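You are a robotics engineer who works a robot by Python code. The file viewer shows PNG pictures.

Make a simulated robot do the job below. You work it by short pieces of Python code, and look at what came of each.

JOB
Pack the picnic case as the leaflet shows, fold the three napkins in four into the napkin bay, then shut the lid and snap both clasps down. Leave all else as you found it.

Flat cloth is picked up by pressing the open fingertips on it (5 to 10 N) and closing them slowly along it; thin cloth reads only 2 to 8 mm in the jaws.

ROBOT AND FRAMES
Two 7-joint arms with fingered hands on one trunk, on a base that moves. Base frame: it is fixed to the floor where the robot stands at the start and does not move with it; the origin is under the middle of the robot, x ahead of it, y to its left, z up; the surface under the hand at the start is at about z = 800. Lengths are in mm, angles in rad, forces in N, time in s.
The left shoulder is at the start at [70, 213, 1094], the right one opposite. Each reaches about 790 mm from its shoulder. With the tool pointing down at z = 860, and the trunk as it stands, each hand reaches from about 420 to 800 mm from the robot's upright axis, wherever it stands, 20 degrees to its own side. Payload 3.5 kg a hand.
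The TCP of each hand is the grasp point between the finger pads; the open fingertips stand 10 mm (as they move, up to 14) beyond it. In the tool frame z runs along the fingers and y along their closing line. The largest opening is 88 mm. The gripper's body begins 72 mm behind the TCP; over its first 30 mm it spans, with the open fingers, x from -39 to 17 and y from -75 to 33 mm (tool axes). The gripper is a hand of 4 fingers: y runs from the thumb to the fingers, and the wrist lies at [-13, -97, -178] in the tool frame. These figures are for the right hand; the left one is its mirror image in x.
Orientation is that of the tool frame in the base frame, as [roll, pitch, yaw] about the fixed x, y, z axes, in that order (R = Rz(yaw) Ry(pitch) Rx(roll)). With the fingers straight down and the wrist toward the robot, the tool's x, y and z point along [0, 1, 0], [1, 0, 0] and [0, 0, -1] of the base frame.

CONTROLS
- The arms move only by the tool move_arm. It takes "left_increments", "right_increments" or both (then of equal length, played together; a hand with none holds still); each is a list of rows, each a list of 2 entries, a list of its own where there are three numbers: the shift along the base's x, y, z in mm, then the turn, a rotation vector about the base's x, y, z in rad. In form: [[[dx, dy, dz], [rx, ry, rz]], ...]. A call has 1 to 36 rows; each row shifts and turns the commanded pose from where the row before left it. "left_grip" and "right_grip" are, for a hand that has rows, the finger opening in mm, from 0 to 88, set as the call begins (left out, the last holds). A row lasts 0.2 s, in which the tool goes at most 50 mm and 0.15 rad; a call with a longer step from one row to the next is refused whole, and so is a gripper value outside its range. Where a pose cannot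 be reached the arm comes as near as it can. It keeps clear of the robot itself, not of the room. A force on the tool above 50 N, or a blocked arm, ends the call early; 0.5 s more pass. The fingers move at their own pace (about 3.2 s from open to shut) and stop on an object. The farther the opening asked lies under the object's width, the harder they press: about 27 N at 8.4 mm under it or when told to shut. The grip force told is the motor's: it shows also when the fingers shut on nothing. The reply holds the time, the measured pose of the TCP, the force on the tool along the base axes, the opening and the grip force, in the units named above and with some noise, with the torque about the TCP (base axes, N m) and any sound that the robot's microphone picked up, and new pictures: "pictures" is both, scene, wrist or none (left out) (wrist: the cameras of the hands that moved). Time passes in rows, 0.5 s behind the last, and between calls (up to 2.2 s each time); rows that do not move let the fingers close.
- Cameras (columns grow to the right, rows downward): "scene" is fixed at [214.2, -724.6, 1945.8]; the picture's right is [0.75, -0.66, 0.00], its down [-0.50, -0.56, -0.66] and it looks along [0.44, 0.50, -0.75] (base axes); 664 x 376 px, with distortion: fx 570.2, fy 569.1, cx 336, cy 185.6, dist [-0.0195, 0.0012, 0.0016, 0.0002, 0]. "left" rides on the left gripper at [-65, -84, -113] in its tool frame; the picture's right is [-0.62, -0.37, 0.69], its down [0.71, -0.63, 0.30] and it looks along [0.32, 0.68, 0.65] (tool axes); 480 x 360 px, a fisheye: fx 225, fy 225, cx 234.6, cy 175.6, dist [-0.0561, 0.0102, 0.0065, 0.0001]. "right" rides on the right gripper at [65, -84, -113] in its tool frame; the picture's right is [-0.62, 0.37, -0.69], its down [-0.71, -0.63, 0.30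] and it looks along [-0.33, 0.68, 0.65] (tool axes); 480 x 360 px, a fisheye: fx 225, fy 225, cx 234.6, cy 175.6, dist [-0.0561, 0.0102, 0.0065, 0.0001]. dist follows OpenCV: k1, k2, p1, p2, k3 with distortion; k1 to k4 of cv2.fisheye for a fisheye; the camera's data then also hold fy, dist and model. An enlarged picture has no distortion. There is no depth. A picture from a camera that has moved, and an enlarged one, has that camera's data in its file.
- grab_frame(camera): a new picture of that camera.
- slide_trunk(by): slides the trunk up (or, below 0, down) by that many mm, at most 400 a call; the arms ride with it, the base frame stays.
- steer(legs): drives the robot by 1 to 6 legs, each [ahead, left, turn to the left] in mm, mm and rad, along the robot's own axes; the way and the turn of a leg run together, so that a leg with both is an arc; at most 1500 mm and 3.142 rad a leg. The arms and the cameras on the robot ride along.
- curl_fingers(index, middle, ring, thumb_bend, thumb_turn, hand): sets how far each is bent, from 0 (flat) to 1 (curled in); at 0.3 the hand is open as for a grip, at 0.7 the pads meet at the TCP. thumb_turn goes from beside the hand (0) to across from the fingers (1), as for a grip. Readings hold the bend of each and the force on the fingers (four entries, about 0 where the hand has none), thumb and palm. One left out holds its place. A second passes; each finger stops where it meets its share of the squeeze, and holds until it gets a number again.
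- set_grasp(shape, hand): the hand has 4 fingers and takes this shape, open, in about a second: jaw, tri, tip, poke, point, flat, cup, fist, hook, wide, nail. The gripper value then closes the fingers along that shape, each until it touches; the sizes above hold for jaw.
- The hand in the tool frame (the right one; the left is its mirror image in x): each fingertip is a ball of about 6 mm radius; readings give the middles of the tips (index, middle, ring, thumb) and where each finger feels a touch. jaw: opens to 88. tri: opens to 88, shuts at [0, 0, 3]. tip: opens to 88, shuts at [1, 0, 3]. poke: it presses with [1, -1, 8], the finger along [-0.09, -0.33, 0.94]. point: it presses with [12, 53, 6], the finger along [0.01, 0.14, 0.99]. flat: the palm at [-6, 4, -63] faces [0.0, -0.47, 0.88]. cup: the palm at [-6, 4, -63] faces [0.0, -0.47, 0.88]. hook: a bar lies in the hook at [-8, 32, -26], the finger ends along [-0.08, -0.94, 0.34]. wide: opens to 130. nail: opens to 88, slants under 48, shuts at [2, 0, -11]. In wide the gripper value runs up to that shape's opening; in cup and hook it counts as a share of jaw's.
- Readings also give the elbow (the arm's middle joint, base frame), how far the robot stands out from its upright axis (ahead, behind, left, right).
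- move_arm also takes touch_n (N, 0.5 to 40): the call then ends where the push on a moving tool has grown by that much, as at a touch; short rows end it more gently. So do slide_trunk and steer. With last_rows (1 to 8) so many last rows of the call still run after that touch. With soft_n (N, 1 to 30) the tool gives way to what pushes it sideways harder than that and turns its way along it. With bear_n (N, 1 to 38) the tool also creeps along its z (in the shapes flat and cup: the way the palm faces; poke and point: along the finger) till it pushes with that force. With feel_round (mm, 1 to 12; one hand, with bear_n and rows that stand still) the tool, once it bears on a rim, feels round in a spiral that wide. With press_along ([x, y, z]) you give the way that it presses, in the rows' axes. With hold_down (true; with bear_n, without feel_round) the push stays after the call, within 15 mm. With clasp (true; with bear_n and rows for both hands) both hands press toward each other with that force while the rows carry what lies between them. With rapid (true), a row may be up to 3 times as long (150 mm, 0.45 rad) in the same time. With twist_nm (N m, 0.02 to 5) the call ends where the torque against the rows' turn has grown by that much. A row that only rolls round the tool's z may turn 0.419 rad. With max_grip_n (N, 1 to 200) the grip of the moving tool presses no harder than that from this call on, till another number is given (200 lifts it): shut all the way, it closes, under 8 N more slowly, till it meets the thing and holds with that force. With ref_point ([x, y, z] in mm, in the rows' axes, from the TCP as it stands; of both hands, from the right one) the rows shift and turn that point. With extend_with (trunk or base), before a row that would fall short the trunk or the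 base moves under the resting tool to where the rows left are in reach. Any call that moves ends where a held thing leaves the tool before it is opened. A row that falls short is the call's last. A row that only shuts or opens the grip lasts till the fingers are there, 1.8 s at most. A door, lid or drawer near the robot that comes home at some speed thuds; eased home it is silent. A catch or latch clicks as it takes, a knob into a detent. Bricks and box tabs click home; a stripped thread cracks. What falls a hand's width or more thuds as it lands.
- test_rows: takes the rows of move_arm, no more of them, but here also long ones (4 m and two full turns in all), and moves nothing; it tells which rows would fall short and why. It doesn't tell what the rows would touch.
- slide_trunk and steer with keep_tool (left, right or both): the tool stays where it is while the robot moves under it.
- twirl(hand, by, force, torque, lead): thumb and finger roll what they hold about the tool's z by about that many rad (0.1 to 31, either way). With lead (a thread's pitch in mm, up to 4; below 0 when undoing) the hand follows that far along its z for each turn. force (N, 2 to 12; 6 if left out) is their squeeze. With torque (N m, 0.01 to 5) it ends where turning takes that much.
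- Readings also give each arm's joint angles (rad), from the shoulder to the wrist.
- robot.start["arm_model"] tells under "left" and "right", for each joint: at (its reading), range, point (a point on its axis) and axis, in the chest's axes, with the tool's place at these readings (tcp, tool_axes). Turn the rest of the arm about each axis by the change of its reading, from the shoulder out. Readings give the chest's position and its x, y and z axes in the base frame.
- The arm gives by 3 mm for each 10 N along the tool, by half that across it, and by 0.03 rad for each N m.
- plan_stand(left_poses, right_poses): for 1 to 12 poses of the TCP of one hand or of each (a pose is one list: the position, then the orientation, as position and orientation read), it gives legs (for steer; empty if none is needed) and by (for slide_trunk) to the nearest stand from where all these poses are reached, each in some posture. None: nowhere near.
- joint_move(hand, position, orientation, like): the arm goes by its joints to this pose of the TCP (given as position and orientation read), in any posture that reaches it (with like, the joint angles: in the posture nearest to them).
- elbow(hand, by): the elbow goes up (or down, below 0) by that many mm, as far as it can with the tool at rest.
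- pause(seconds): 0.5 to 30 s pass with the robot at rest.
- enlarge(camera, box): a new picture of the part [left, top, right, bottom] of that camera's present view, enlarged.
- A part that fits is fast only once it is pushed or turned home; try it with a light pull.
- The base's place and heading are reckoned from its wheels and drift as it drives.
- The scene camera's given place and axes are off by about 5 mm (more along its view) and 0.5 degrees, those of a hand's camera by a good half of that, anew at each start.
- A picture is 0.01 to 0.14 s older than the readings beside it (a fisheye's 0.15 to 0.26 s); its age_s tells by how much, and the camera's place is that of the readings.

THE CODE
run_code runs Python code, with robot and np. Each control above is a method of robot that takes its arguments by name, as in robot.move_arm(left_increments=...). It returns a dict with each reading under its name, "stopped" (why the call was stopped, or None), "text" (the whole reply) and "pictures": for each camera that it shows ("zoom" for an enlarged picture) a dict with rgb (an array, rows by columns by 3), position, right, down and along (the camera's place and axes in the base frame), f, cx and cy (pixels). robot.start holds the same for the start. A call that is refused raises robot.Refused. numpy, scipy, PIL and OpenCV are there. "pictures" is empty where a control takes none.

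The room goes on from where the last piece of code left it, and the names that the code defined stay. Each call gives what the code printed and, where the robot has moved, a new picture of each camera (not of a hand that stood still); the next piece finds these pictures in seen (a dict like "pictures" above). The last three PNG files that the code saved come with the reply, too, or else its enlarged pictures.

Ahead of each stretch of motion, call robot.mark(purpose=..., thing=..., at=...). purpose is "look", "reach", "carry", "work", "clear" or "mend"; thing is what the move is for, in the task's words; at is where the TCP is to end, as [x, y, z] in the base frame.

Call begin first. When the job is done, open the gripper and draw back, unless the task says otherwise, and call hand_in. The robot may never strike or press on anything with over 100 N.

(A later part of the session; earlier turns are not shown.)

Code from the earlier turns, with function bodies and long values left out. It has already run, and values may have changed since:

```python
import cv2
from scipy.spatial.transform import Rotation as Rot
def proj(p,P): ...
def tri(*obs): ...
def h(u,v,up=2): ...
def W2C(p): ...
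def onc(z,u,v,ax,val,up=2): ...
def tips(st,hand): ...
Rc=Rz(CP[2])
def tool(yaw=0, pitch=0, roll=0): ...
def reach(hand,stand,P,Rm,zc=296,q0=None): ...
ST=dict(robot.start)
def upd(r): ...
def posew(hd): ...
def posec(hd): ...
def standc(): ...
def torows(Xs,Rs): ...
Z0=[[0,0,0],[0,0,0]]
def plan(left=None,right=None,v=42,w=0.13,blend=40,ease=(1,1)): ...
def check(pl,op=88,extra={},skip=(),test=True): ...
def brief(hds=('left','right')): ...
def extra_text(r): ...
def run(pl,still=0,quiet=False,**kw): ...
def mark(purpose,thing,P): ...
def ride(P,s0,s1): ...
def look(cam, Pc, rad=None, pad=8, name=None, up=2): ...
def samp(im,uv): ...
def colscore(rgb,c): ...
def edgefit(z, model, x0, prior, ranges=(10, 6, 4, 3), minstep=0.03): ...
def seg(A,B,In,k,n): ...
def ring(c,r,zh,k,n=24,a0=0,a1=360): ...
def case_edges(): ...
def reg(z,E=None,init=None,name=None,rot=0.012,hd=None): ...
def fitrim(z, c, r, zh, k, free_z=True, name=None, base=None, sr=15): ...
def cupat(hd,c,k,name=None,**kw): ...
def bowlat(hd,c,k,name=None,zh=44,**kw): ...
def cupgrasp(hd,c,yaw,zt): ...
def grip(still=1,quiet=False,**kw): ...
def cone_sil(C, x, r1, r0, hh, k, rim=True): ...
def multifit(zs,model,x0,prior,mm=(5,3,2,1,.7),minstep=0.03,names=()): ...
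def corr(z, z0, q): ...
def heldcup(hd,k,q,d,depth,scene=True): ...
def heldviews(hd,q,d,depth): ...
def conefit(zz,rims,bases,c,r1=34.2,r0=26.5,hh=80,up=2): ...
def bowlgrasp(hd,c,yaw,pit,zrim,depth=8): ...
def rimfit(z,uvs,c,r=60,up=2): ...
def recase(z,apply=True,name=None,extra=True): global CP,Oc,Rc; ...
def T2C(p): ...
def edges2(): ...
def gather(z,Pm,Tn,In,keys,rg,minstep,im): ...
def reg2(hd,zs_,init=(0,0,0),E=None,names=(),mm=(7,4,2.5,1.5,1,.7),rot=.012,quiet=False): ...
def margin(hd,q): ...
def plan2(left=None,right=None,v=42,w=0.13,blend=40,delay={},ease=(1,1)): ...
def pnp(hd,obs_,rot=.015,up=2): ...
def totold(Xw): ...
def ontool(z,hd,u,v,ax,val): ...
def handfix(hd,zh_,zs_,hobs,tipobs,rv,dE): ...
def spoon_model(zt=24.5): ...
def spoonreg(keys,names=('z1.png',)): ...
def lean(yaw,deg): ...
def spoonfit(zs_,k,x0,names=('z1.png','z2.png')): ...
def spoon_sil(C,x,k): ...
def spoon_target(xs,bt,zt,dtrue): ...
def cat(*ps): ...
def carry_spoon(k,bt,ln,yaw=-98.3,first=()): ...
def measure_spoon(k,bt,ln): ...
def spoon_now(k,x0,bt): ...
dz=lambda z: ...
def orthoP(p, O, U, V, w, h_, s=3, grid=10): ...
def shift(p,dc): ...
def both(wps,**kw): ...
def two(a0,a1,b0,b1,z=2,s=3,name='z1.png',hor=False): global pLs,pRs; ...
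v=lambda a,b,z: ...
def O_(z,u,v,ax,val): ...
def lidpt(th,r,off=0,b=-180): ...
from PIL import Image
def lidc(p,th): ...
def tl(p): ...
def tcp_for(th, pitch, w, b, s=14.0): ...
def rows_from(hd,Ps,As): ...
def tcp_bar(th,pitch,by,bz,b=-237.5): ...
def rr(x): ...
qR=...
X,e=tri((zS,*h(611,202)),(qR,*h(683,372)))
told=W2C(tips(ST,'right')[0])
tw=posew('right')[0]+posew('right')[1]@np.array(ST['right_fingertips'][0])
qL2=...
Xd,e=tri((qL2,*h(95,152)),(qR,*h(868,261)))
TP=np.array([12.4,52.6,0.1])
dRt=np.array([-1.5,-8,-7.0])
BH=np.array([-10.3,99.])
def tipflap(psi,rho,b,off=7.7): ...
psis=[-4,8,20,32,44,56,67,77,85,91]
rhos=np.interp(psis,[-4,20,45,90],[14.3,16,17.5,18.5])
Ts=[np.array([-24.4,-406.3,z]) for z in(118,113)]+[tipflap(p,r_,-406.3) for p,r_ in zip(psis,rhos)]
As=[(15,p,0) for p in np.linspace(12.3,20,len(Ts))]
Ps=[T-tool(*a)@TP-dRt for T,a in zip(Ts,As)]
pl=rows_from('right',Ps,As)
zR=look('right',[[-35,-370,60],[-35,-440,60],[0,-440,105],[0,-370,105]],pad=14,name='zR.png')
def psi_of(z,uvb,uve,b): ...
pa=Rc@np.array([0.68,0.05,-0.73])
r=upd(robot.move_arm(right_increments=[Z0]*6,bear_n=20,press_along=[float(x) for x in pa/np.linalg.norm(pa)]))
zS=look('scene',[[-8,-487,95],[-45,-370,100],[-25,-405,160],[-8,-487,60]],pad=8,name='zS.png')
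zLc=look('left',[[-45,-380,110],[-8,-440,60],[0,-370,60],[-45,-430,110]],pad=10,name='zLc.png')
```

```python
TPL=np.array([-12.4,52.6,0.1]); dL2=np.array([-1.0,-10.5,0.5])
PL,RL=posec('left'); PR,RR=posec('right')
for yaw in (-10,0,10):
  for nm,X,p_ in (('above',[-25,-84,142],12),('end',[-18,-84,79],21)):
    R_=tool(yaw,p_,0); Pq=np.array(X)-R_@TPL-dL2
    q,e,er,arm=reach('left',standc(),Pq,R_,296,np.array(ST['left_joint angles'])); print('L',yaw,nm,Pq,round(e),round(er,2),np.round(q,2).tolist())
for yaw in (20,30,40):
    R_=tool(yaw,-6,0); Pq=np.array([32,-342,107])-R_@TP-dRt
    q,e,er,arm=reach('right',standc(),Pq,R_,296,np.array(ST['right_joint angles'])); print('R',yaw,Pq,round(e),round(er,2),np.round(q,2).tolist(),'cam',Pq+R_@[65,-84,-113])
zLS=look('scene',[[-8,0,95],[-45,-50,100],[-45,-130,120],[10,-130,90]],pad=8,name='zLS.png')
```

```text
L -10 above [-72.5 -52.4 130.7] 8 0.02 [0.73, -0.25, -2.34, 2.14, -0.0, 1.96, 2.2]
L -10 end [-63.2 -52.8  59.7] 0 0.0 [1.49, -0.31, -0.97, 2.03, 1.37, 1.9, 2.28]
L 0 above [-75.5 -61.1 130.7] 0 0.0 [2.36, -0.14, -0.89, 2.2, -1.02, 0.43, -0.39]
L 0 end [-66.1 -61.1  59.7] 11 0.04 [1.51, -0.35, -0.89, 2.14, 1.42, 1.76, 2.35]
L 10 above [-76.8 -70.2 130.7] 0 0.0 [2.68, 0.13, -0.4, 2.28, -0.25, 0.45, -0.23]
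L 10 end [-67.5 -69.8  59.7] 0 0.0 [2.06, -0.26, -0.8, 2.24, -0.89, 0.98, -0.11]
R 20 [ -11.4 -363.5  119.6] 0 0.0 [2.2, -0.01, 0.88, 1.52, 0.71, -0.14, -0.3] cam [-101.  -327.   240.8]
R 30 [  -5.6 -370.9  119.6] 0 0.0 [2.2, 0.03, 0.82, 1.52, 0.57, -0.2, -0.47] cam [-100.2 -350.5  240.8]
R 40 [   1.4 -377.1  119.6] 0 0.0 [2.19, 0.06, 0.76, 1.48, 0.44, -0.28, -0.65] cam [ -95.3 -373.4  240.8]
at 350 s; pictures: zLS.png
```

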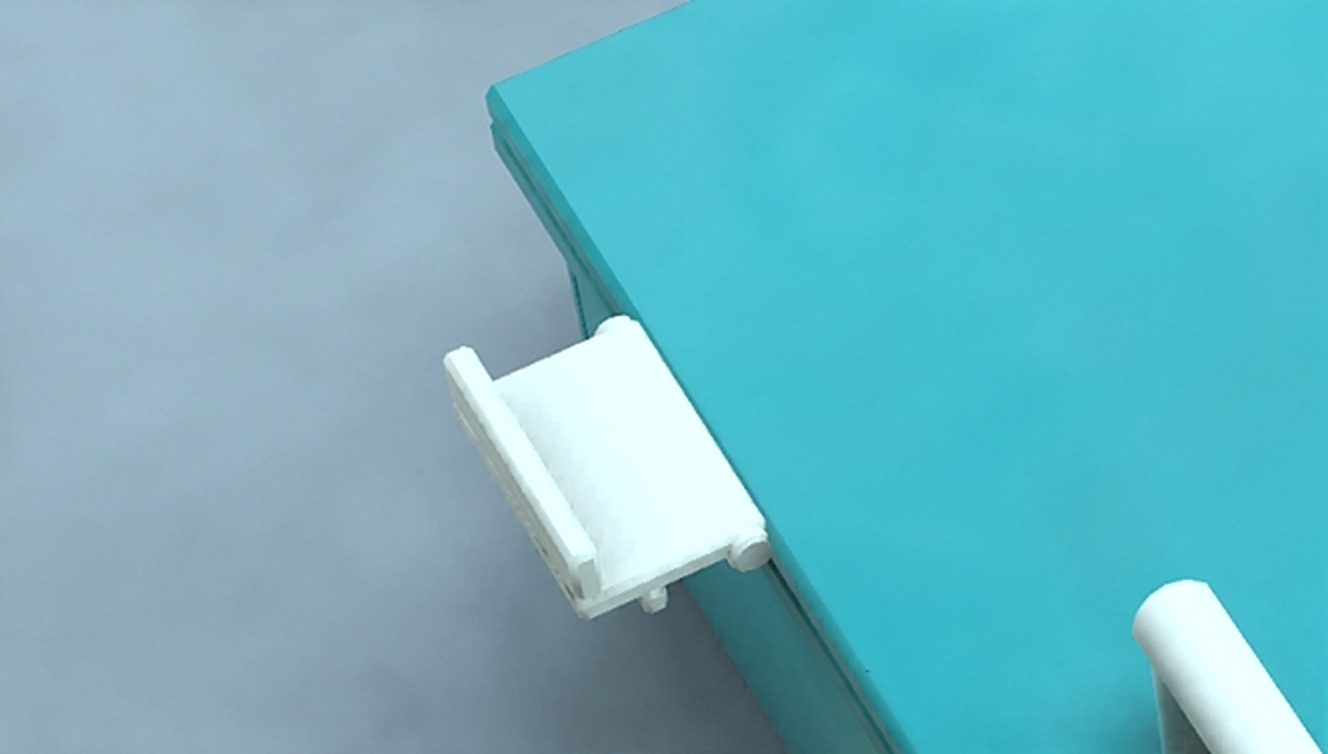

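```python
print('left barrel end',onc(zLS,751,554,2,99.3),'tab',onc(zLS,579,560,2,112.5),onc(zLS,445,358,2,112.5))
YL=12
PLa=np.array([-25,-84,143])-tool(YL,12,0)@TPL-dL2
compL=np.array([0,0,5.]); compR=np.array([-4,-1,4.])
wl=[(PL+[-2,0,8]+compL*.4,RL,3),(PL+[-14,0,10]+compL,RL,8),(PL+[-42,2,24]+compL,(1,53,0),20),(PL+[-72,70,66]+compL,(7,30,0),50),(PLa+compL,(YL,12,0),0)]
def tr(X,a): return np.array(X,float)-tool(*a)@TP-dRt+compR
wr=[(tr([-29,-408,90],(15.6,21,0)),(15.6,21,0),5),(tr([-37,-402,112],(17,17,0)),(17,17,0),12),(tr([-18,-380,134],(22,7,0)),(22,7,0),20),(tr([28,-346,128],(28,-5,0)),(28,-5,0),14),(tr([32,-343,112],(28,-6,0)),(28,-6,0),0)]
pl=plan2(left=wl,right=wr,v=22,w=0.11,delay={'left':0}); 
for hd in pl: print(hd,len(pl[hd][0]))
check(pl,88,skip=('lid',))
Xs,Rs=pl['left']
for X,R_ in zip(Xs,Rs): print('L midtip',X+dL2-compL+R_.apply([9,51,3]),'thumb',X+dL2-compL+R_.apply([0,-50,1]))
Xs,Rs=pl['right']
for X,R_ in zip(Xs,Rs): print('R tip',X+dRt-compR+R_.apply(TP))
# the left clasp's arc, appended
Ts=[np.array([-24.4,-84,z]) for z in(128,113)]+[tipflap(p,r_,-84) for p,r_ in zip(psis,rhos)]
As=[(YL,p,0) for p in np.linspace(12.3,20,len(Ts))]
Xs2=np.vstack([pl['left'][0]]+[T-tool(*a)@TPL-dL2+compL for T,a in zip(Ts,As)]); Rs2=Rot.concatenate([pl['left'][1],Rot.from_matrix([tool(*a) for a in As])])
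check({'left':(Xs2,Rs2)},49,skip=('lid',))
```

```text
left barrel end [ -10.9 -109.7   99.3] tab [ -37.6 -107.2  112.5] [-38.9 -58.3 112.5]
left 13
right 13
left rows 12 ikerr 0 [2.53, 1.16, 0.65, 2.27, 1.01, 0.53, -0.45] {'front': (12, 0, 1), 'table': (25, 0, 1), 'leftw': (63, 12, 12), 'div': (66, 0, 1)}
right rows 12 ikerr 0 [2.2, 0.05, 0.88, 1.54, 0.65, -0.17, -0.46] {'front': (1, 12, 1), 'rightw': (46, 12, 1), 'table': (48, 0, 1), 'div': (69, 4, 9)}
every row is in reach
left fingertips at the last pose, as now bent (base frame): [[598.0, 79.0, 931.0], [599.0, 94.0, 930.0], [598.0, 107.0, 933.0], [498.0, 81.0, 914.0]]
right fingertips at the last pose, as now bent (base frame): [[609.0, -199.0, 917.0], [567.0, -232.0, 972.0], [569.0, -245.0, 977.0], [588.0, -202.0, 943.0]]
L midtip [  30.7 -229.8  101.8] thumb [ -25.5 -239.1   17.9]
L midtip [  27.1 -229.8  112.4] thumb [ -29.1 -239.1   28.4]
L midtip [   9.1 -229.   120.4] thumb [ -49.  -238.6   37.7]
L midtip [  -6.2 -224.   128.8] thumb [ -68.3 -234.1   49.2]
L midtip [ -12.3 -209.8  135.2] thumb [ -81.6 -222.    62.2]
L midtip [ -16.6 -192.   141.6] thumb [ -92.4 -206.6   75.8]
L midtip [ -20.8 -173.4  146.8] thumb [-102.3 -190.4   88.9]
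L midtip [ -24.  -153.4  149.2] thumb [-110.4 -172.9   99.9]
L midtip [ -26.6 -132.2  149.6] thumb [-116.2 -154.2  107.6]
L midtip [ -28.  -110.3  147.5] thumb [-120.1 -134.8  112.7]
L midtip [-29.  -88.4 144. ] thumb [-122.8 -115.3  116.4]
L midtip [-29.8 -72.  141.3] thumb [-124.6 -100.5  119.3]
L midtip [-30.4 -63.3 139.8] thumb [-125.6  -92.7  120.8]
R tip [ -14.3 -404.6   74.3]
R tip [ -21.9 -406.3   82.4]
R tip [ -31.9 -405.8   98.1]
R tip [ -33.9 -399.3  114.1]
R tip [ -24.9 -388.3  125.5]
R tip [ -12.1 -376.1  131.7]
R tip [   4.1 -363.8  131.1]
R tip [  20.3 -351.7  128.8]
R tip [  29.9 -344.6  120.3]
R tip [  32. -343.  112.]
R tip [  32. -343.  112.]
R tip [  32. -343.  112.]
R tip [  32. -343.  112.]
left rows 24 ikerr 0 [2.25, 1.25, 0.56, 2.27, 0.51, 0.9, -0.82] {'front': (2, 0, 1), 'table': (40, 22, 1), 'leftw': (48, 13, 24), 'div': (63, 0, 1)}
every row is in reach
left fingertips at the last pose, as now bent (base frame): [[606.0, 77.0, 868.0], [607.0, 92.0, 867.0], [605.0, 105.0, 870.0], [509.0, 80.0, 838.0]]
at 350 s; pictures: scene
```

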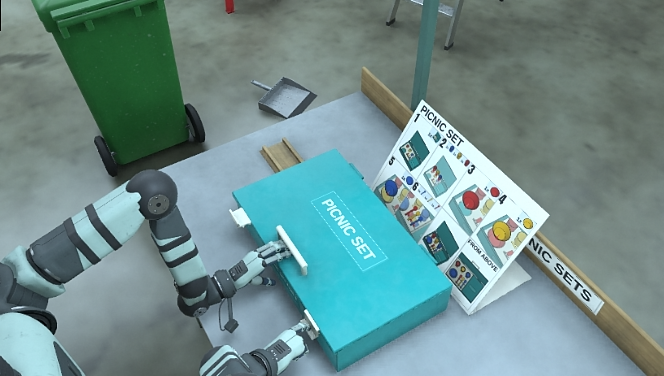

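```python
mark('reach','left clasp',PLa)
r=run(pl)
print([W2C(t) for t in tips(ST,'left')],W2C(tips(ST,'right')[0])+dRt)
if r['stopped'] is None:
    r=upd(robot.set_grasp(shape='point',hand='left')); extra_text(r)
    mark('work','lid',posec('right')[0]+[0,0,-6])
    r=upd(robot.move_arm(right_increments=[Z0]*5,bear_n=22,press_along=[0,0,-1],hold_down=True)); extra_text(r); brief()
print(ST['left_fingertips'],ST['right_fingertips'][0],W2C(tips(ST,'right')[0])+dRt)
zS=look('scene',[[-8,-30,95],[-55,-50,100],[-45,-130,120],[-25,-84,180],[10,-130,90]],pad=8,name='zS.png')
zL=look('left',[[-45,-50,100],[-45,-120,100],[0,-50,90],[0,-120,150]],pad=16,name='zL.png')
zS2=look('scene',[[-8,-487,95],[-45,-370,100],[30,-320,160],[-8,-487,60]],pad=8,name='zS2.png')
```

```text
>> left joints allow a turn about the tool's z of: [3.84, -4.014]
right joints allow a turn about the tool's z of: [0.873, -1.571]
left P [-77.1 -72.2 125.4] ang [12.   9.6 -0.3] w 86.9 gf 0.0 F [-0.6 -0.1 -0.6] ff [0.0, 0.0, 0.0, 0.0, 0.0, 0.0] q [2.54, 1.18, 0.63, 2.26, 1.01, 0.51, -0.46]
right P [  -4.3 -370.6  125. ] ang [27.5 -7.  -0.7] w 80.6 gf 0.1 F [-0.2  0.3 -0.6] ff [0.1, 0.0, 0.1, 0.0, 0.0, 0.0] q [2.2, 0.02, 0.88, 1.51, 0.66, -0.19, -0.46]
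t 353.7 stopped None stand [-553.2 -399.6    0.2] chest z 1096.4
[array([-29.1, -66.7, 130.7]), array([-30.8, -53.1, 130.2]), array([-33.6, -39.9, 133.6]), array([-125.9,  -82.9,  115. ])] [  35.1 -345.2  111.7]
>> right_touch: [[13.0, 57.9, 4.2], -, -, -]
right joints allow a turn about the tool's z of: [0.873, -1.571]
left P [-78.8 -72.6 126.2] ang [12.   9.7 -0.3] w 0.0 gf 0.0 F [-0.6 -0.1 -0.6] ff [0.1, 0.0, 0.0, 0.0, 0.0, 0.1] q [2.53, 1.18, 0.63, 2.26, 1.0, 0.51, -0.47]
right P [  -3.5 -369.9  116.7] ang [27.4 -4.5 -0.3] w 0.0 gf 0.0 F [-4.3 -3.1 19.3] ff [19.3, 0.1, 0.0, 0.0, 0.0, 0.0] q [2.17, 0.04, 0.87, 1.53, 0.63, -0.12, -0.45]
t 356.6 stopped None stand [-553.2 -399.6    0.2] chest z 1096.5
[[-11.3, 51.0, 2.5], [8.4, -5.8, -48.8], [20.9, -7.8, -51.2], [-14.8, 25.7, -23.3]] [11.4, 53.7, 0.4] [  37.3 -343.2  105. ]
at 357 s; pictures: scene, right, left, zS.png, zL.png, zS2.png
```

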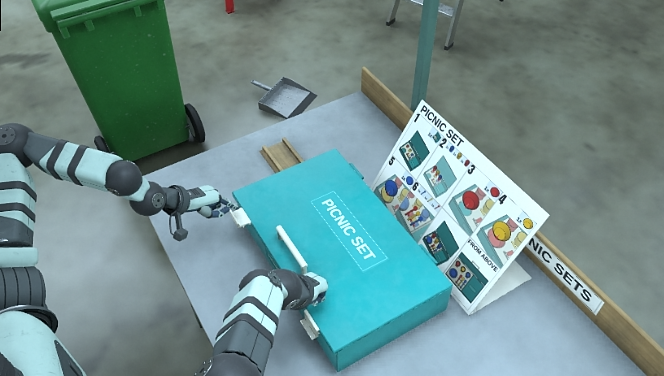

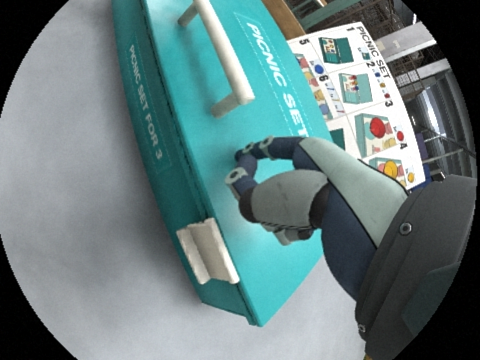

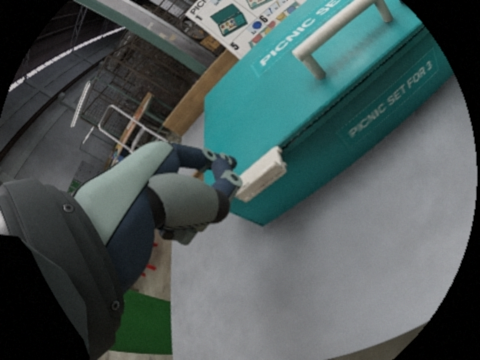

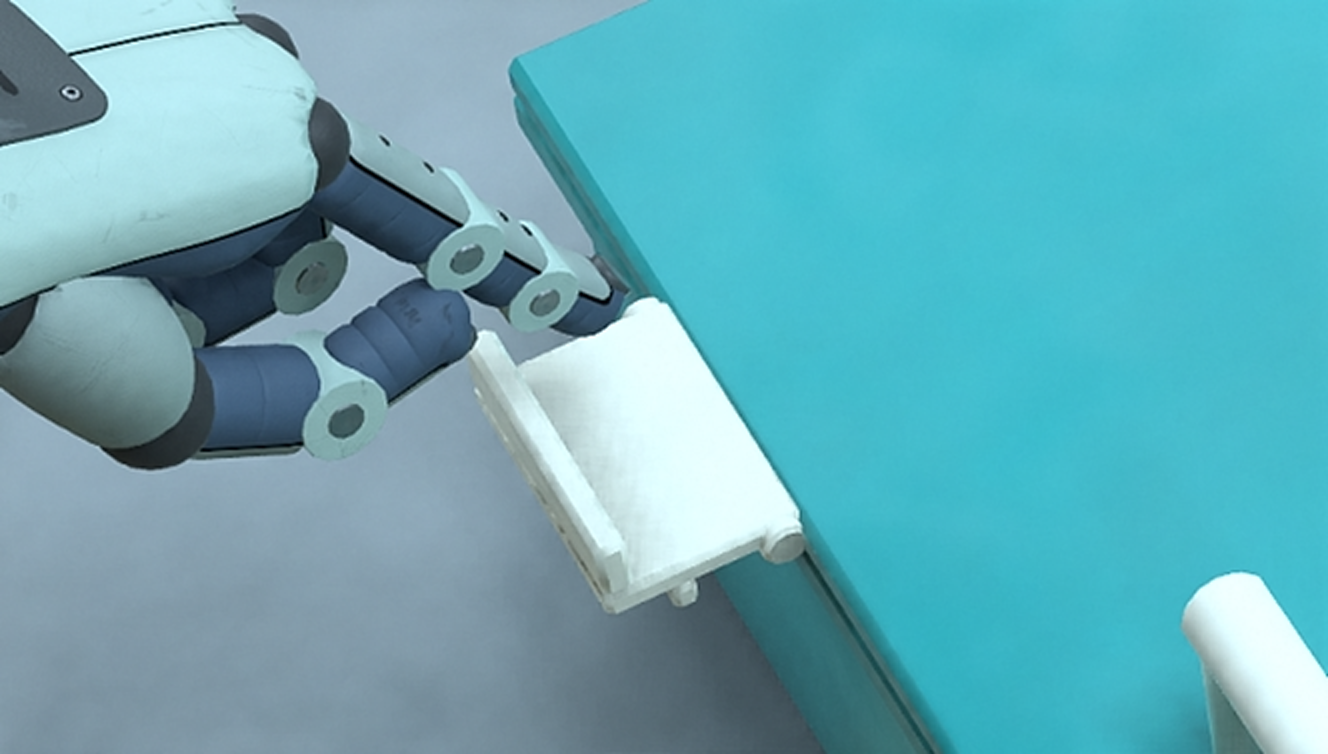

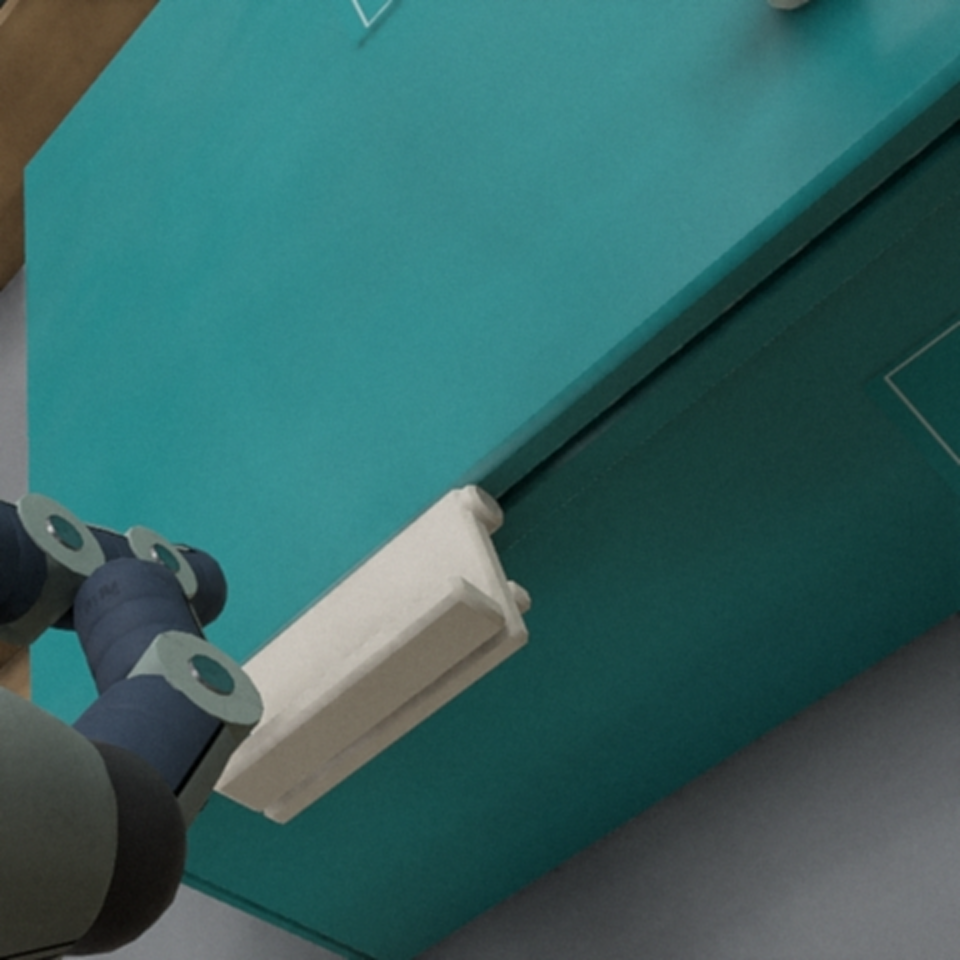

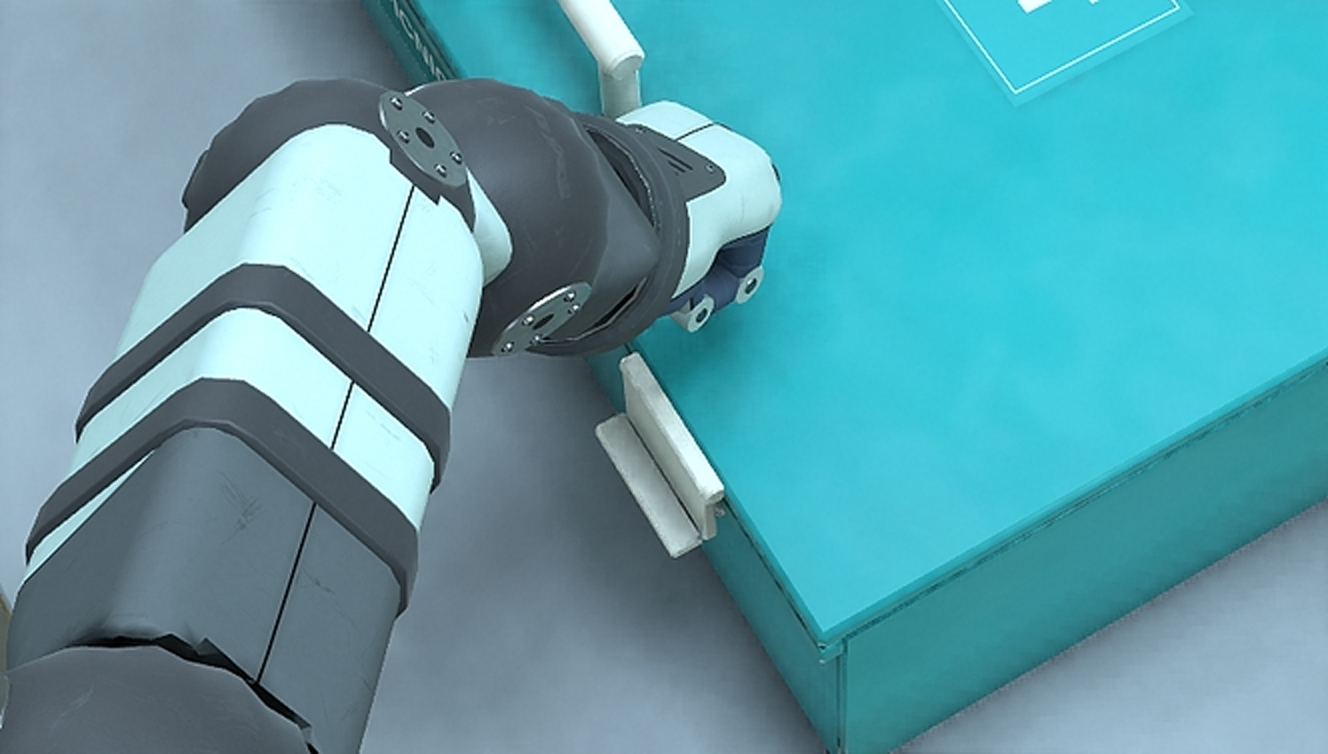

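```python
qL,dL_=pnp('left',[(zL,[-10.6,-109.5,99.2],(487,513)),(zL,[-37.8,-108,99.2],(526,640)),(zL,[-37.8,-58.5,99.2],(281,823)),(zL,[-38.3,-107.7,112.7],(460,600)),(zL,[0,-160,60],(886,378))],rot=.008)
told=W2C(tips(ST,'left')[0])
for nm,a_,b_ in (('tip',(593,303),(192,587)),('DIP',(544,302),(165,557)),('PIP',(466,258),(63,533))):
    X,e=tri((zS,*h(*a_)),(qL,*h(*b_))); print(nm,W2C(X),e)
    if nm=='tip': tipL=W2C(X)
print('told',told,'true-told',tipL-told)
print('barrel',onc(zS,787,547,2,99.2))
```

```text
left true-told [ 1.8 -8.4  2.5] rot [0.08, -0.4, 0.48] res [0.7 0.2 0.5 0.4 0.4]
tip [-24.  -79.3 133.8] [0.1, 0.1]
DIP [-33.1 -86.4 146.3] [0.5, 0.5]
PIP [-43.5 -88.4 164.6] [0.7, 0.7]
told [-26.9 -73.1 132.4] true-told [ 2.9 -6.2  1.4]
barrel [ -10.7 -110.    99.2]
at 357 s; pictures: none, as the robot has not moved
```

```python
TPL=np.array([-11.8,51.8,1.2]); dL2=np.array([2.3,-7,1.0]); bL=-82.
Ts=[np.array([-24.2,b,z]) for b,z in((-80.5,129),(-81.5,121),(bL,113))]+[tipflap(p,r_,bL) for p,r_ in zip(psis,rhos)]
As=[(12,p,0) for p in np.linspace(10,20,len(Ts))]
Ps=[T-tool(*a)@TPL-dL2 for T,a in zip(Ts,As)]
pl=rows_from('left',Ps,As); print(Ps[0]-posec('left')[0]); t_=robot.test_rows(left_increments=torows(*pl['left']))['text']; print(t_)
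if t_.startswith('every'):
    mark('work','left clasp',Ps[-1])
    r=run(pl,touch_n=8); tipn=W2C(tips(ST,'left')[0])+dL2; print(ST['left_fingertips'][0],tipn)
    F=np.array(ST['left_wrist_force'])@Rc
    if tipn[2]<86 and F[0]<-3 and 'click' not in r['text']:
        pa=Rc@np.array([0.68,0.04,-0.73])
        r=upd(robot.move_arm(left_increments=[Z0]*6,bear_n=20,press_along=[float(x) for x in pa/np.linalg.norm(pa)])); extra_text(r); brief(); print(W2C(tips(ST,'left')[0])+dL2)
zS=look('scene',[[-8,-30,95],[-55,-50,100],[-45,-130,60],[-25,-84,150],[10,-130,90]],pad=8,name='zS.png')
zL=look('left',[[-35,-50,60],[-35,-120,60],[0,-50,105],[0,-120,105]],pad=16,name='zL.png')
```

```text
[-0.3 -0.  -6. ]
every row is in reach
left fingertips at the last pose, as now bent (base frame): [[604.0, 70.0, 876.0], [534.0, 87.0, 904.0], [530.0, 100.0, 907.0], [573.0, 65.0, 891.0]]
>> left_touch: [[-15.0, 53.4, 6.3], -, -, -]
right_touch: [[13.1, 57.5, 3.8], -, -, -]
left joints allow a turn about the tool's z of: [3.491, 0.0]
stopped in row 13 (left hand): the force on the tool changed by as much as was asked; the commanded pose now lies on the row's line, as far along as the tool got
left P [-75.1 -73.   66.2] ang [12.  19.7 -0. ] w 80.6 gf 0.0 F [-4.6 -0.2  0.2] ff [4.1, 0.0, 0.0, 0.0, 0.0, 0.0] q [2.29, 1.3, 0.52, 2.3, 0.52, 0.91, -0.84]
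t 360.3 stopped stopped in row 13 (left hand): the force on the tool changed by as much as was asked; the commanded pose now lies on the row's line, as far along as the tool got stand [-553.2 -399.6    0.2] chest z 1096.7
[-10.3, 48.6, 0.9] [-25.6 -80.5  82.7]
>> left_touch: [[-14.1, 51.8, 5.9], -, -, -]
right_touch: [[14.0, 58.6, 2.2], -, -, -]
left joints allow a turn about the tool's z of: [3.665, 0.0]
heard: click
left P [-72.1 -74.   61.8] ang [12.  20.5 -0.2] w 80.6 gf 0.0 F [-15.5   0.4   4.9] ff [17.1, 0.0, 0.1, 0.1, 0.0, 0.1] q [2.25, 1.28, 0.52, 2.28, 0.44, 0.92, -0.88]
right P [  -3.9 -369.4  115. ] ang [27.1 -3.6 -0.2] w 80.6 gf 0.1 F [-0.8 -2.8 21.3] ff [22.0, 0.1, 0.0, 0.0, 0.0, 0.1] q [2.16, 0.04, 0.87, 1.53, 0.62, -0.1, -0.45]
t 362.0 stopped None stand [-553.2 -399.6    0.2] chest z 1096.5
[-22.9 -81.5  79. ]
at 362 s; pictures: scene, left, zS.png, zL.png
```

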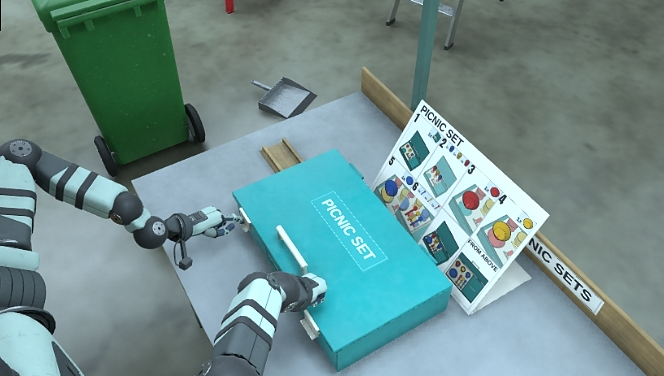

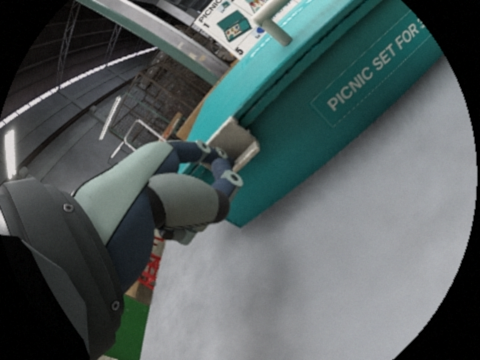

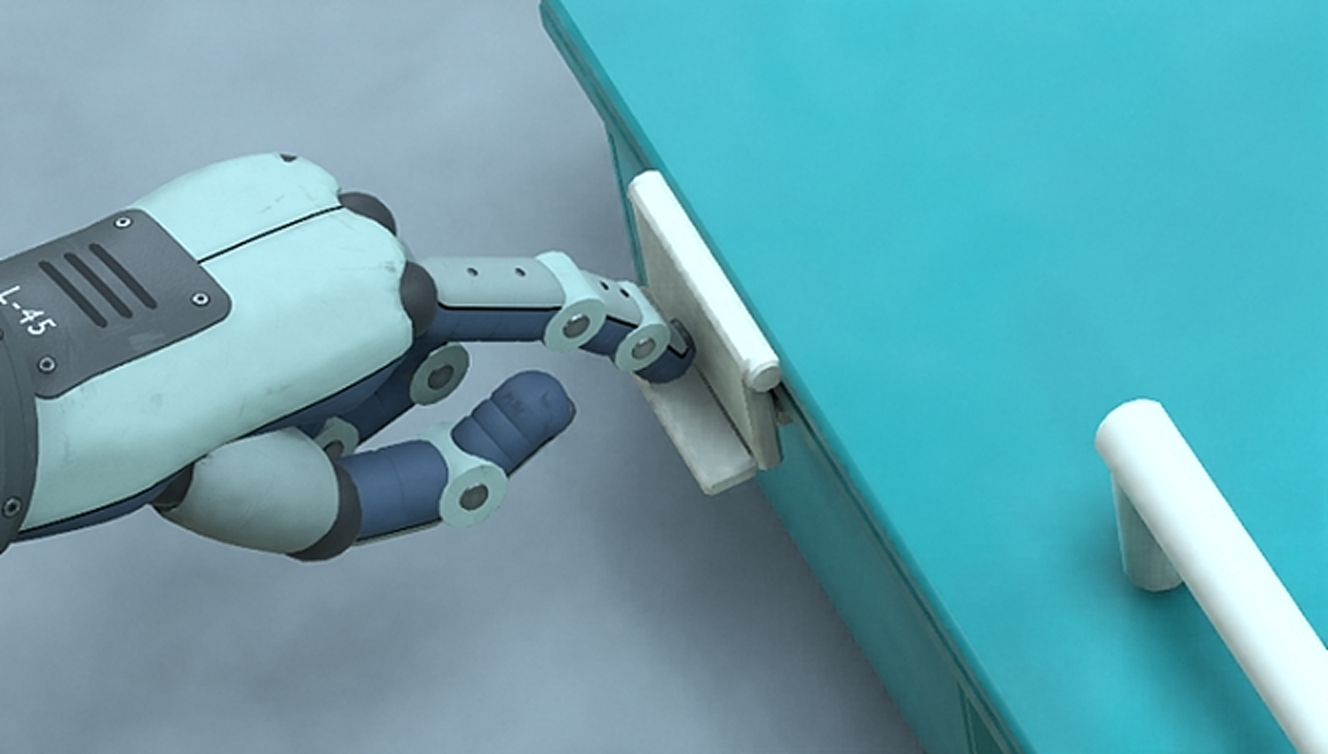

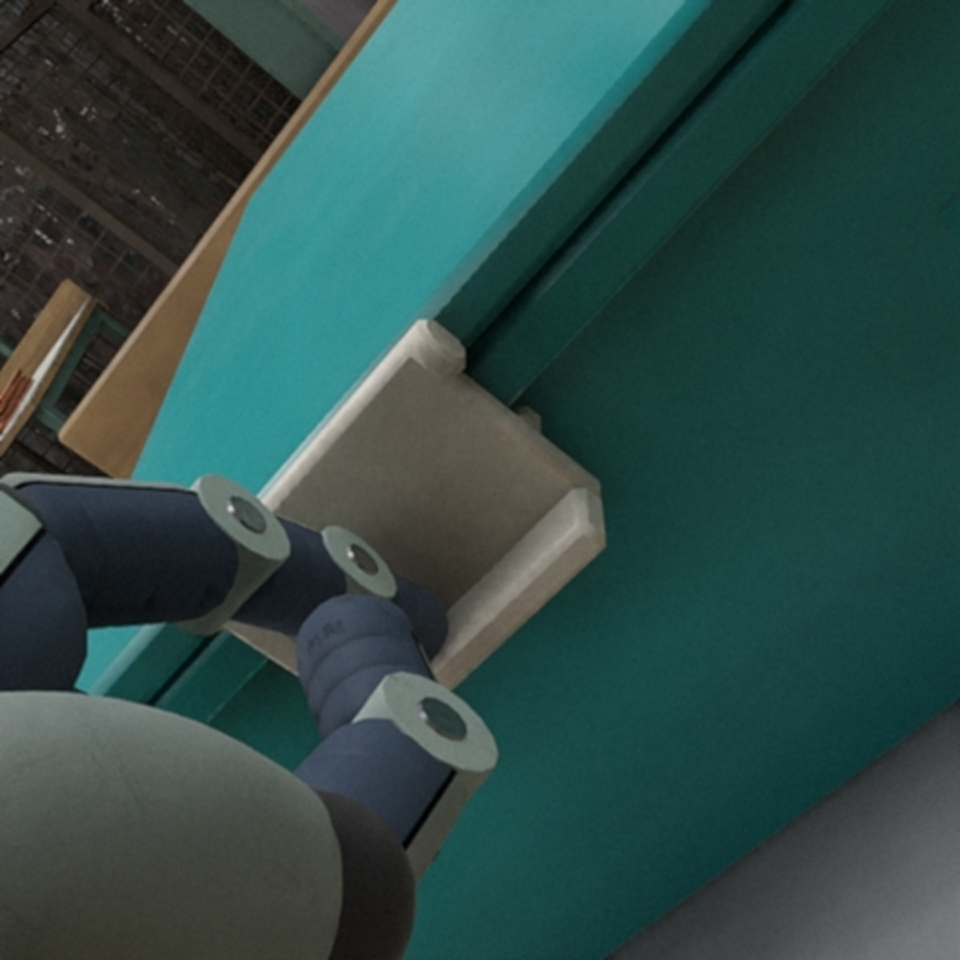

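```python
PL,RL=posec('left'); PR,RR=posec('right')
wl=[(PL+[-17,0,18],RL,8),(PL+[-30,14,62],(13,15,0),25),(np.array([-105,30,205.]),(18,4,0),0)]
wr=[(PR+[0,0,34],RR,14),(PR+[-30,-60,78],(18,-3,0),50),(np.array([-80,-575,205.]),(3,0,0),0)]
pl=plan(left=wl,right=wr,v=32,w=0.11); check(pl,49,skip=('lid',),test=False)
t_=robot.test_rows(**{hd+'_increments':torows(*pl[hd]) for hd in pl})['text']; print(t_)
if t_.startswith('every'):
    mark('clear','picnic case',wl[-1][0])
    r=run(pl)
    for hd in ('left','right'): r=upd(robot.set_grasp(shape='jaw',hand=hd)); extra_text(r)
    brief()
    zS=look('scene',[[-8,-30,95],[-35,-50,70],[-35,-130,60],[10,-130,105]],pad=8,name='zS.png')
    zS2=look('scene',[[-8,-487,95],[-35,-370,70],[10,-370,105],[-8,-487,60]],pad=8,name='zS2.png')
    r=robot.grab_frame(camera='scene'); Image.fromarray(r['pictures']['scene']['rgb']).resize((1328,752),Image.LANCZOS).save('sc.png')
```

```text
left rows 10 ikerr 0 [2.85, 1.36, 0.69, 2.01, 1.37, 0.18, -0.73] {'front': (32, 5, 1), 'table': (51, 0, 1), 'leftw': (59, 13, 1), 'div': (221, 23, 1)}
right rows 10 ikerr 0 [2.64, 0.62, 0.77, 2.16, 0.91, -0.01, -0.21] {'front': (30, 4, 1), 'div': (78, 4, 1), 'rightw': (90, 12, 5), 'table': (121, 4, 1)}
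every row is in reach
left fingertips at the last pose, as now bent (base frame): [[598.0, 183.0, 1000.0], [538.0, 194.0, 1046.0], [534.0, 207.0, 1050.0], [573.0, 176.0, 1023.0]]
right fingertips at the last pose, as now bent (base frame): [[507.0, -410.0, 986.0], [448.0, -421.0, 1036.0], [445.0, -433.0, 1042.0], [481.0, -402.0, 1009.0]]
>> left joints allow a turn about the tool's z of: [3.84, -4.363]
right joints allow a turn about the tool's z of: [1.745, -3.84]
left P [-97.3  31.  200.4] ang [17.9  2.8 -0. ] w 0.0 gf 0.2 F [-0.6 -0.1 -0.5] ff [0.0, 0.0, 0.1, 0.1, 0.0, 0.1] q [2.77, 1.37, 0.78, 1.98, 1.39, 0.18, -0.76]
right P [ -81.3 -576.9  190.2] ang [ 3.2 -3.7 -0.6] w 80.6 gf 0.1 F [ 0.3  0.2 -0.3] ff [0.1, 0.1, 0.0, 0.0, 0.0, 0.1] q [2.62, 0.59, 0.75, 2.15, 0.9, -0.05, -0.21]
t 364.8 stopped None stand [-553.2 -399.6    0.2] chest z 1096.7
left P [-97.2  31.2 199.9] ang [17.9  2.8 -0. ] w 88.1 gf 0.1 F [-0.5 -0.1 -0.5] ff [0.0, 0.0, 0.0, 0.0, 0.0, 0.1] q [2.77, 1.37, 0.78, 1.98, 1.39, 0.18, -0.75]
right P [ -81.6 -576.5  189.8] ang [ 3.2 -3.7 -0.6] w 80.9 gf 0.0 F [-0.1  0.4  0. ] ff [0.1, 0.0, 0.0, 0.0, 0.1, 0.1] q [2.62, 0.59, 0.75, 2.15, 0.89, -0.05, -0.21]
t 366.7 stopped None stand [-553.2 -399.6    0.2] chest z 1096.7
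at 367 s; pictures: scene, right, left, zS.png, zS2.png, sc.png
```

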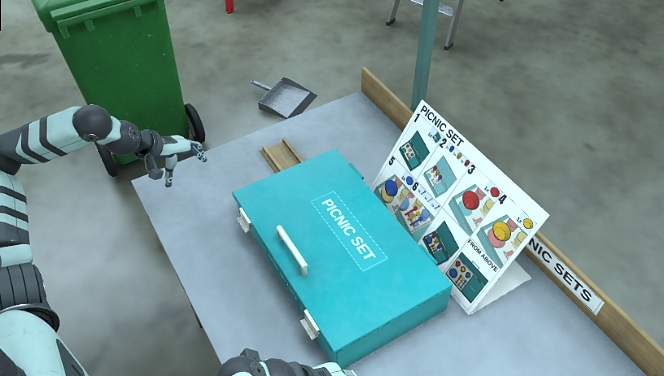

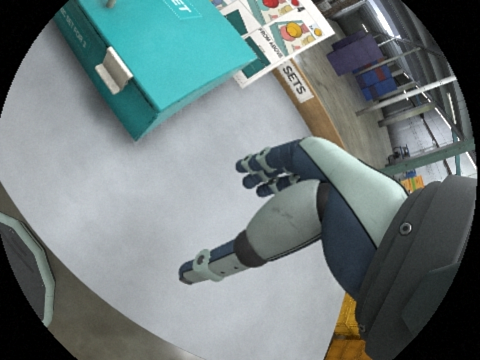

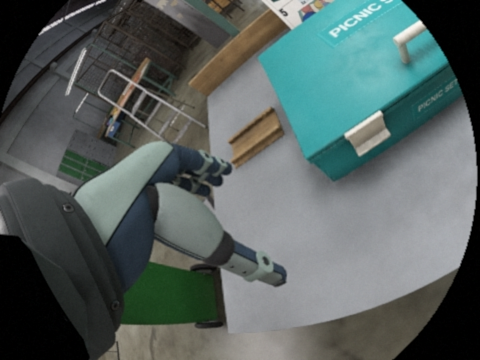

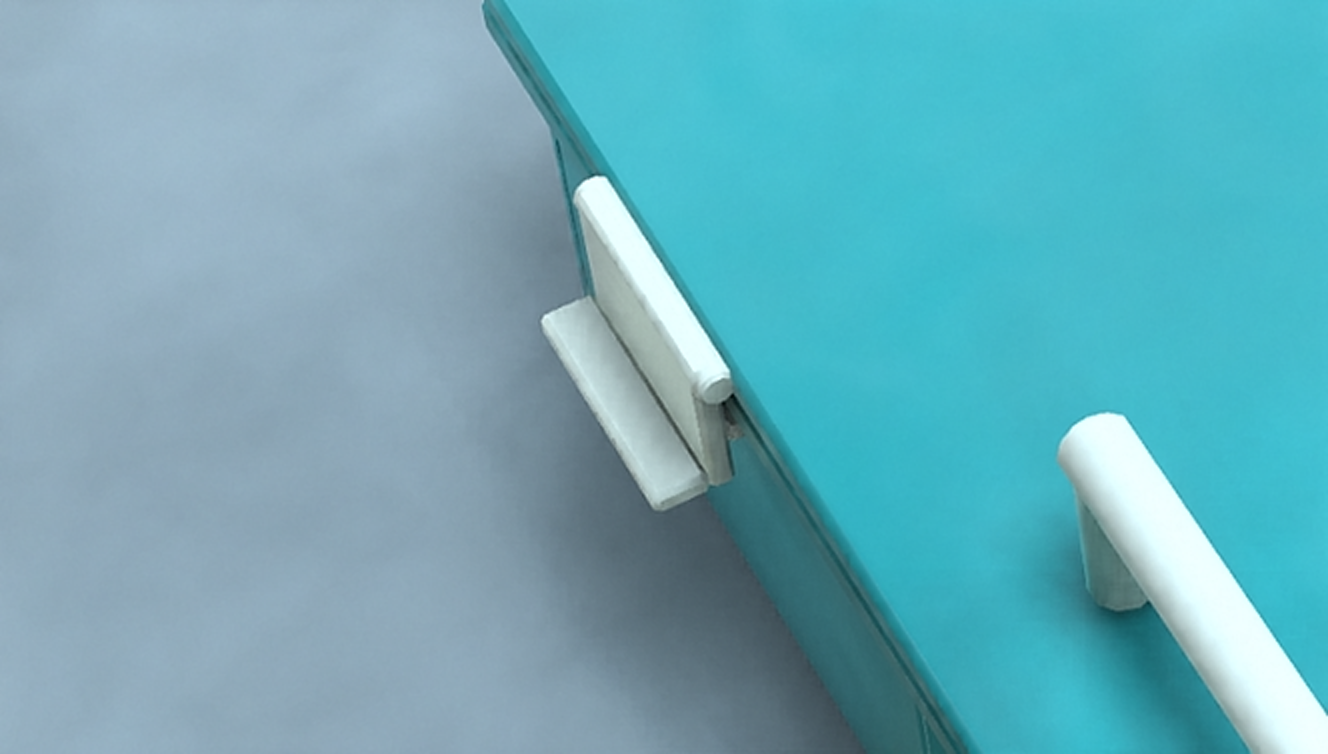

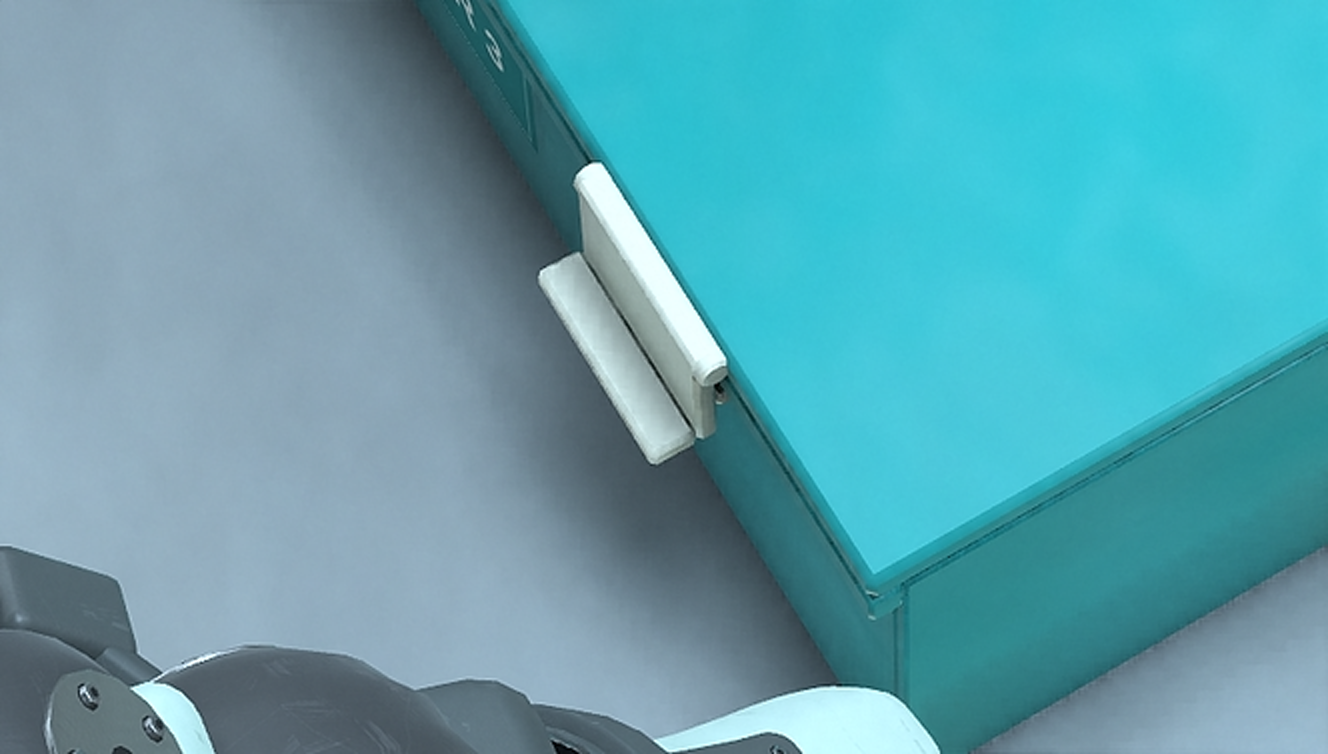

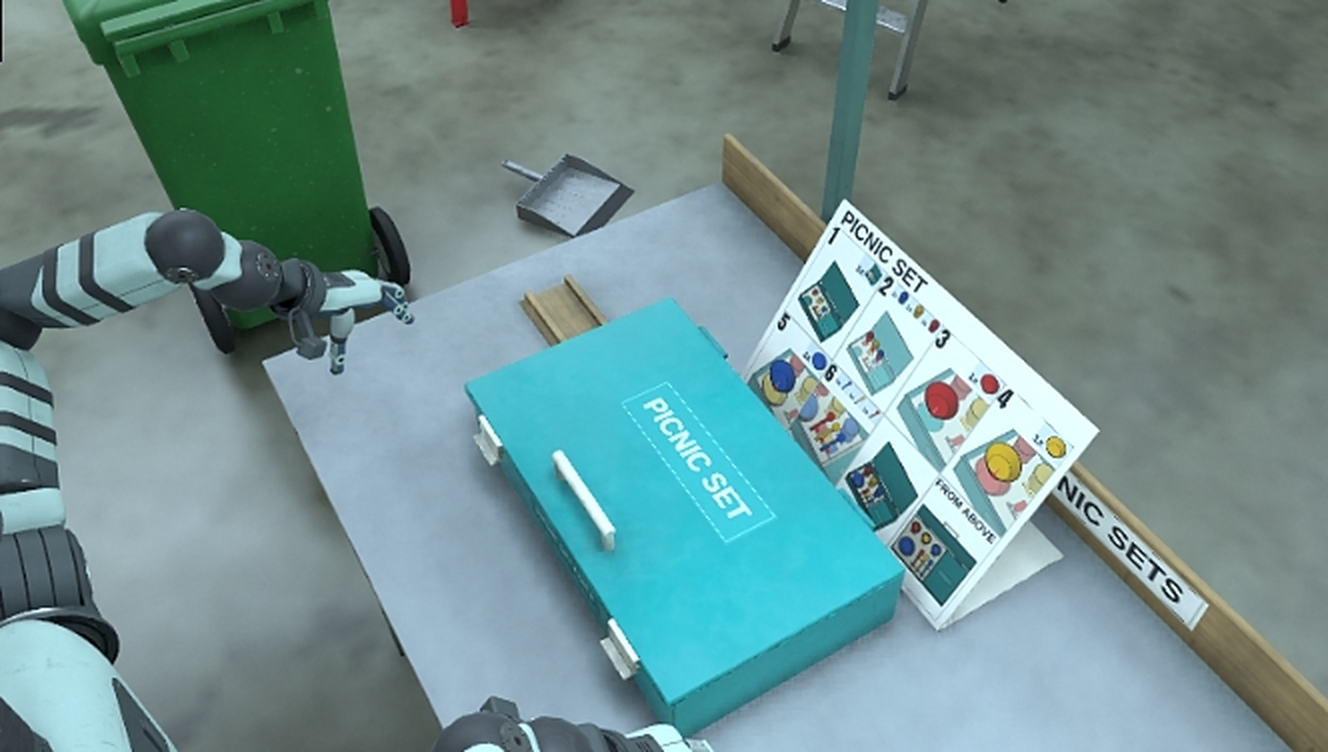

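```python
for nm,z,A,B,b in (('left',zS,(696,400),(708,482),-108.5),('right',zS2,(694,381),(697,437),-430)):
    p=onc(z,*A,1,b); q_=onc(z,*B,1,b); d=q_-p; print(nm,p,q_,'deg from level',np.degrees(np.arctan2(-d[2],-d[0])).round(1))
print('lip corner',onc(zS2,872,600,2,95))
a_=look('left',[[-30,-55,65],[-30,-115,65],[0,-55,105],[0,-115,105]],pad=8); b_=look('right',[[-30,-375,65],[-30,-435,65],[0,-375,105],[0,-435,105]],pad=8)
Image.fromarray(np.hstack([cv2.resize(a_['rgb'],(640,640)),cv2.resize(b_['rgb'],(640,640))])).save('clasps.png')
now=robot.grab_frame(camera='scene')['pictures']['scene']['rgb']
Image.fromarray(np.vstack([robot.start['pictures']['scene']['rgb'],now])).resize((996,1128),Image.LANCZOS).save('cmp.png')
```

```text
left [ -14.3 -108.5   97.3] [ -15.  -108.5   74.1] deg from level 88.3
right [ -14.5 -430.    98.5] [ -14.7 -430.    74.7] deg from level 89.6
lip corner [  -6.9 -488.    95. ]
at 367 s; pictures: clasps.png, cmp.png
```

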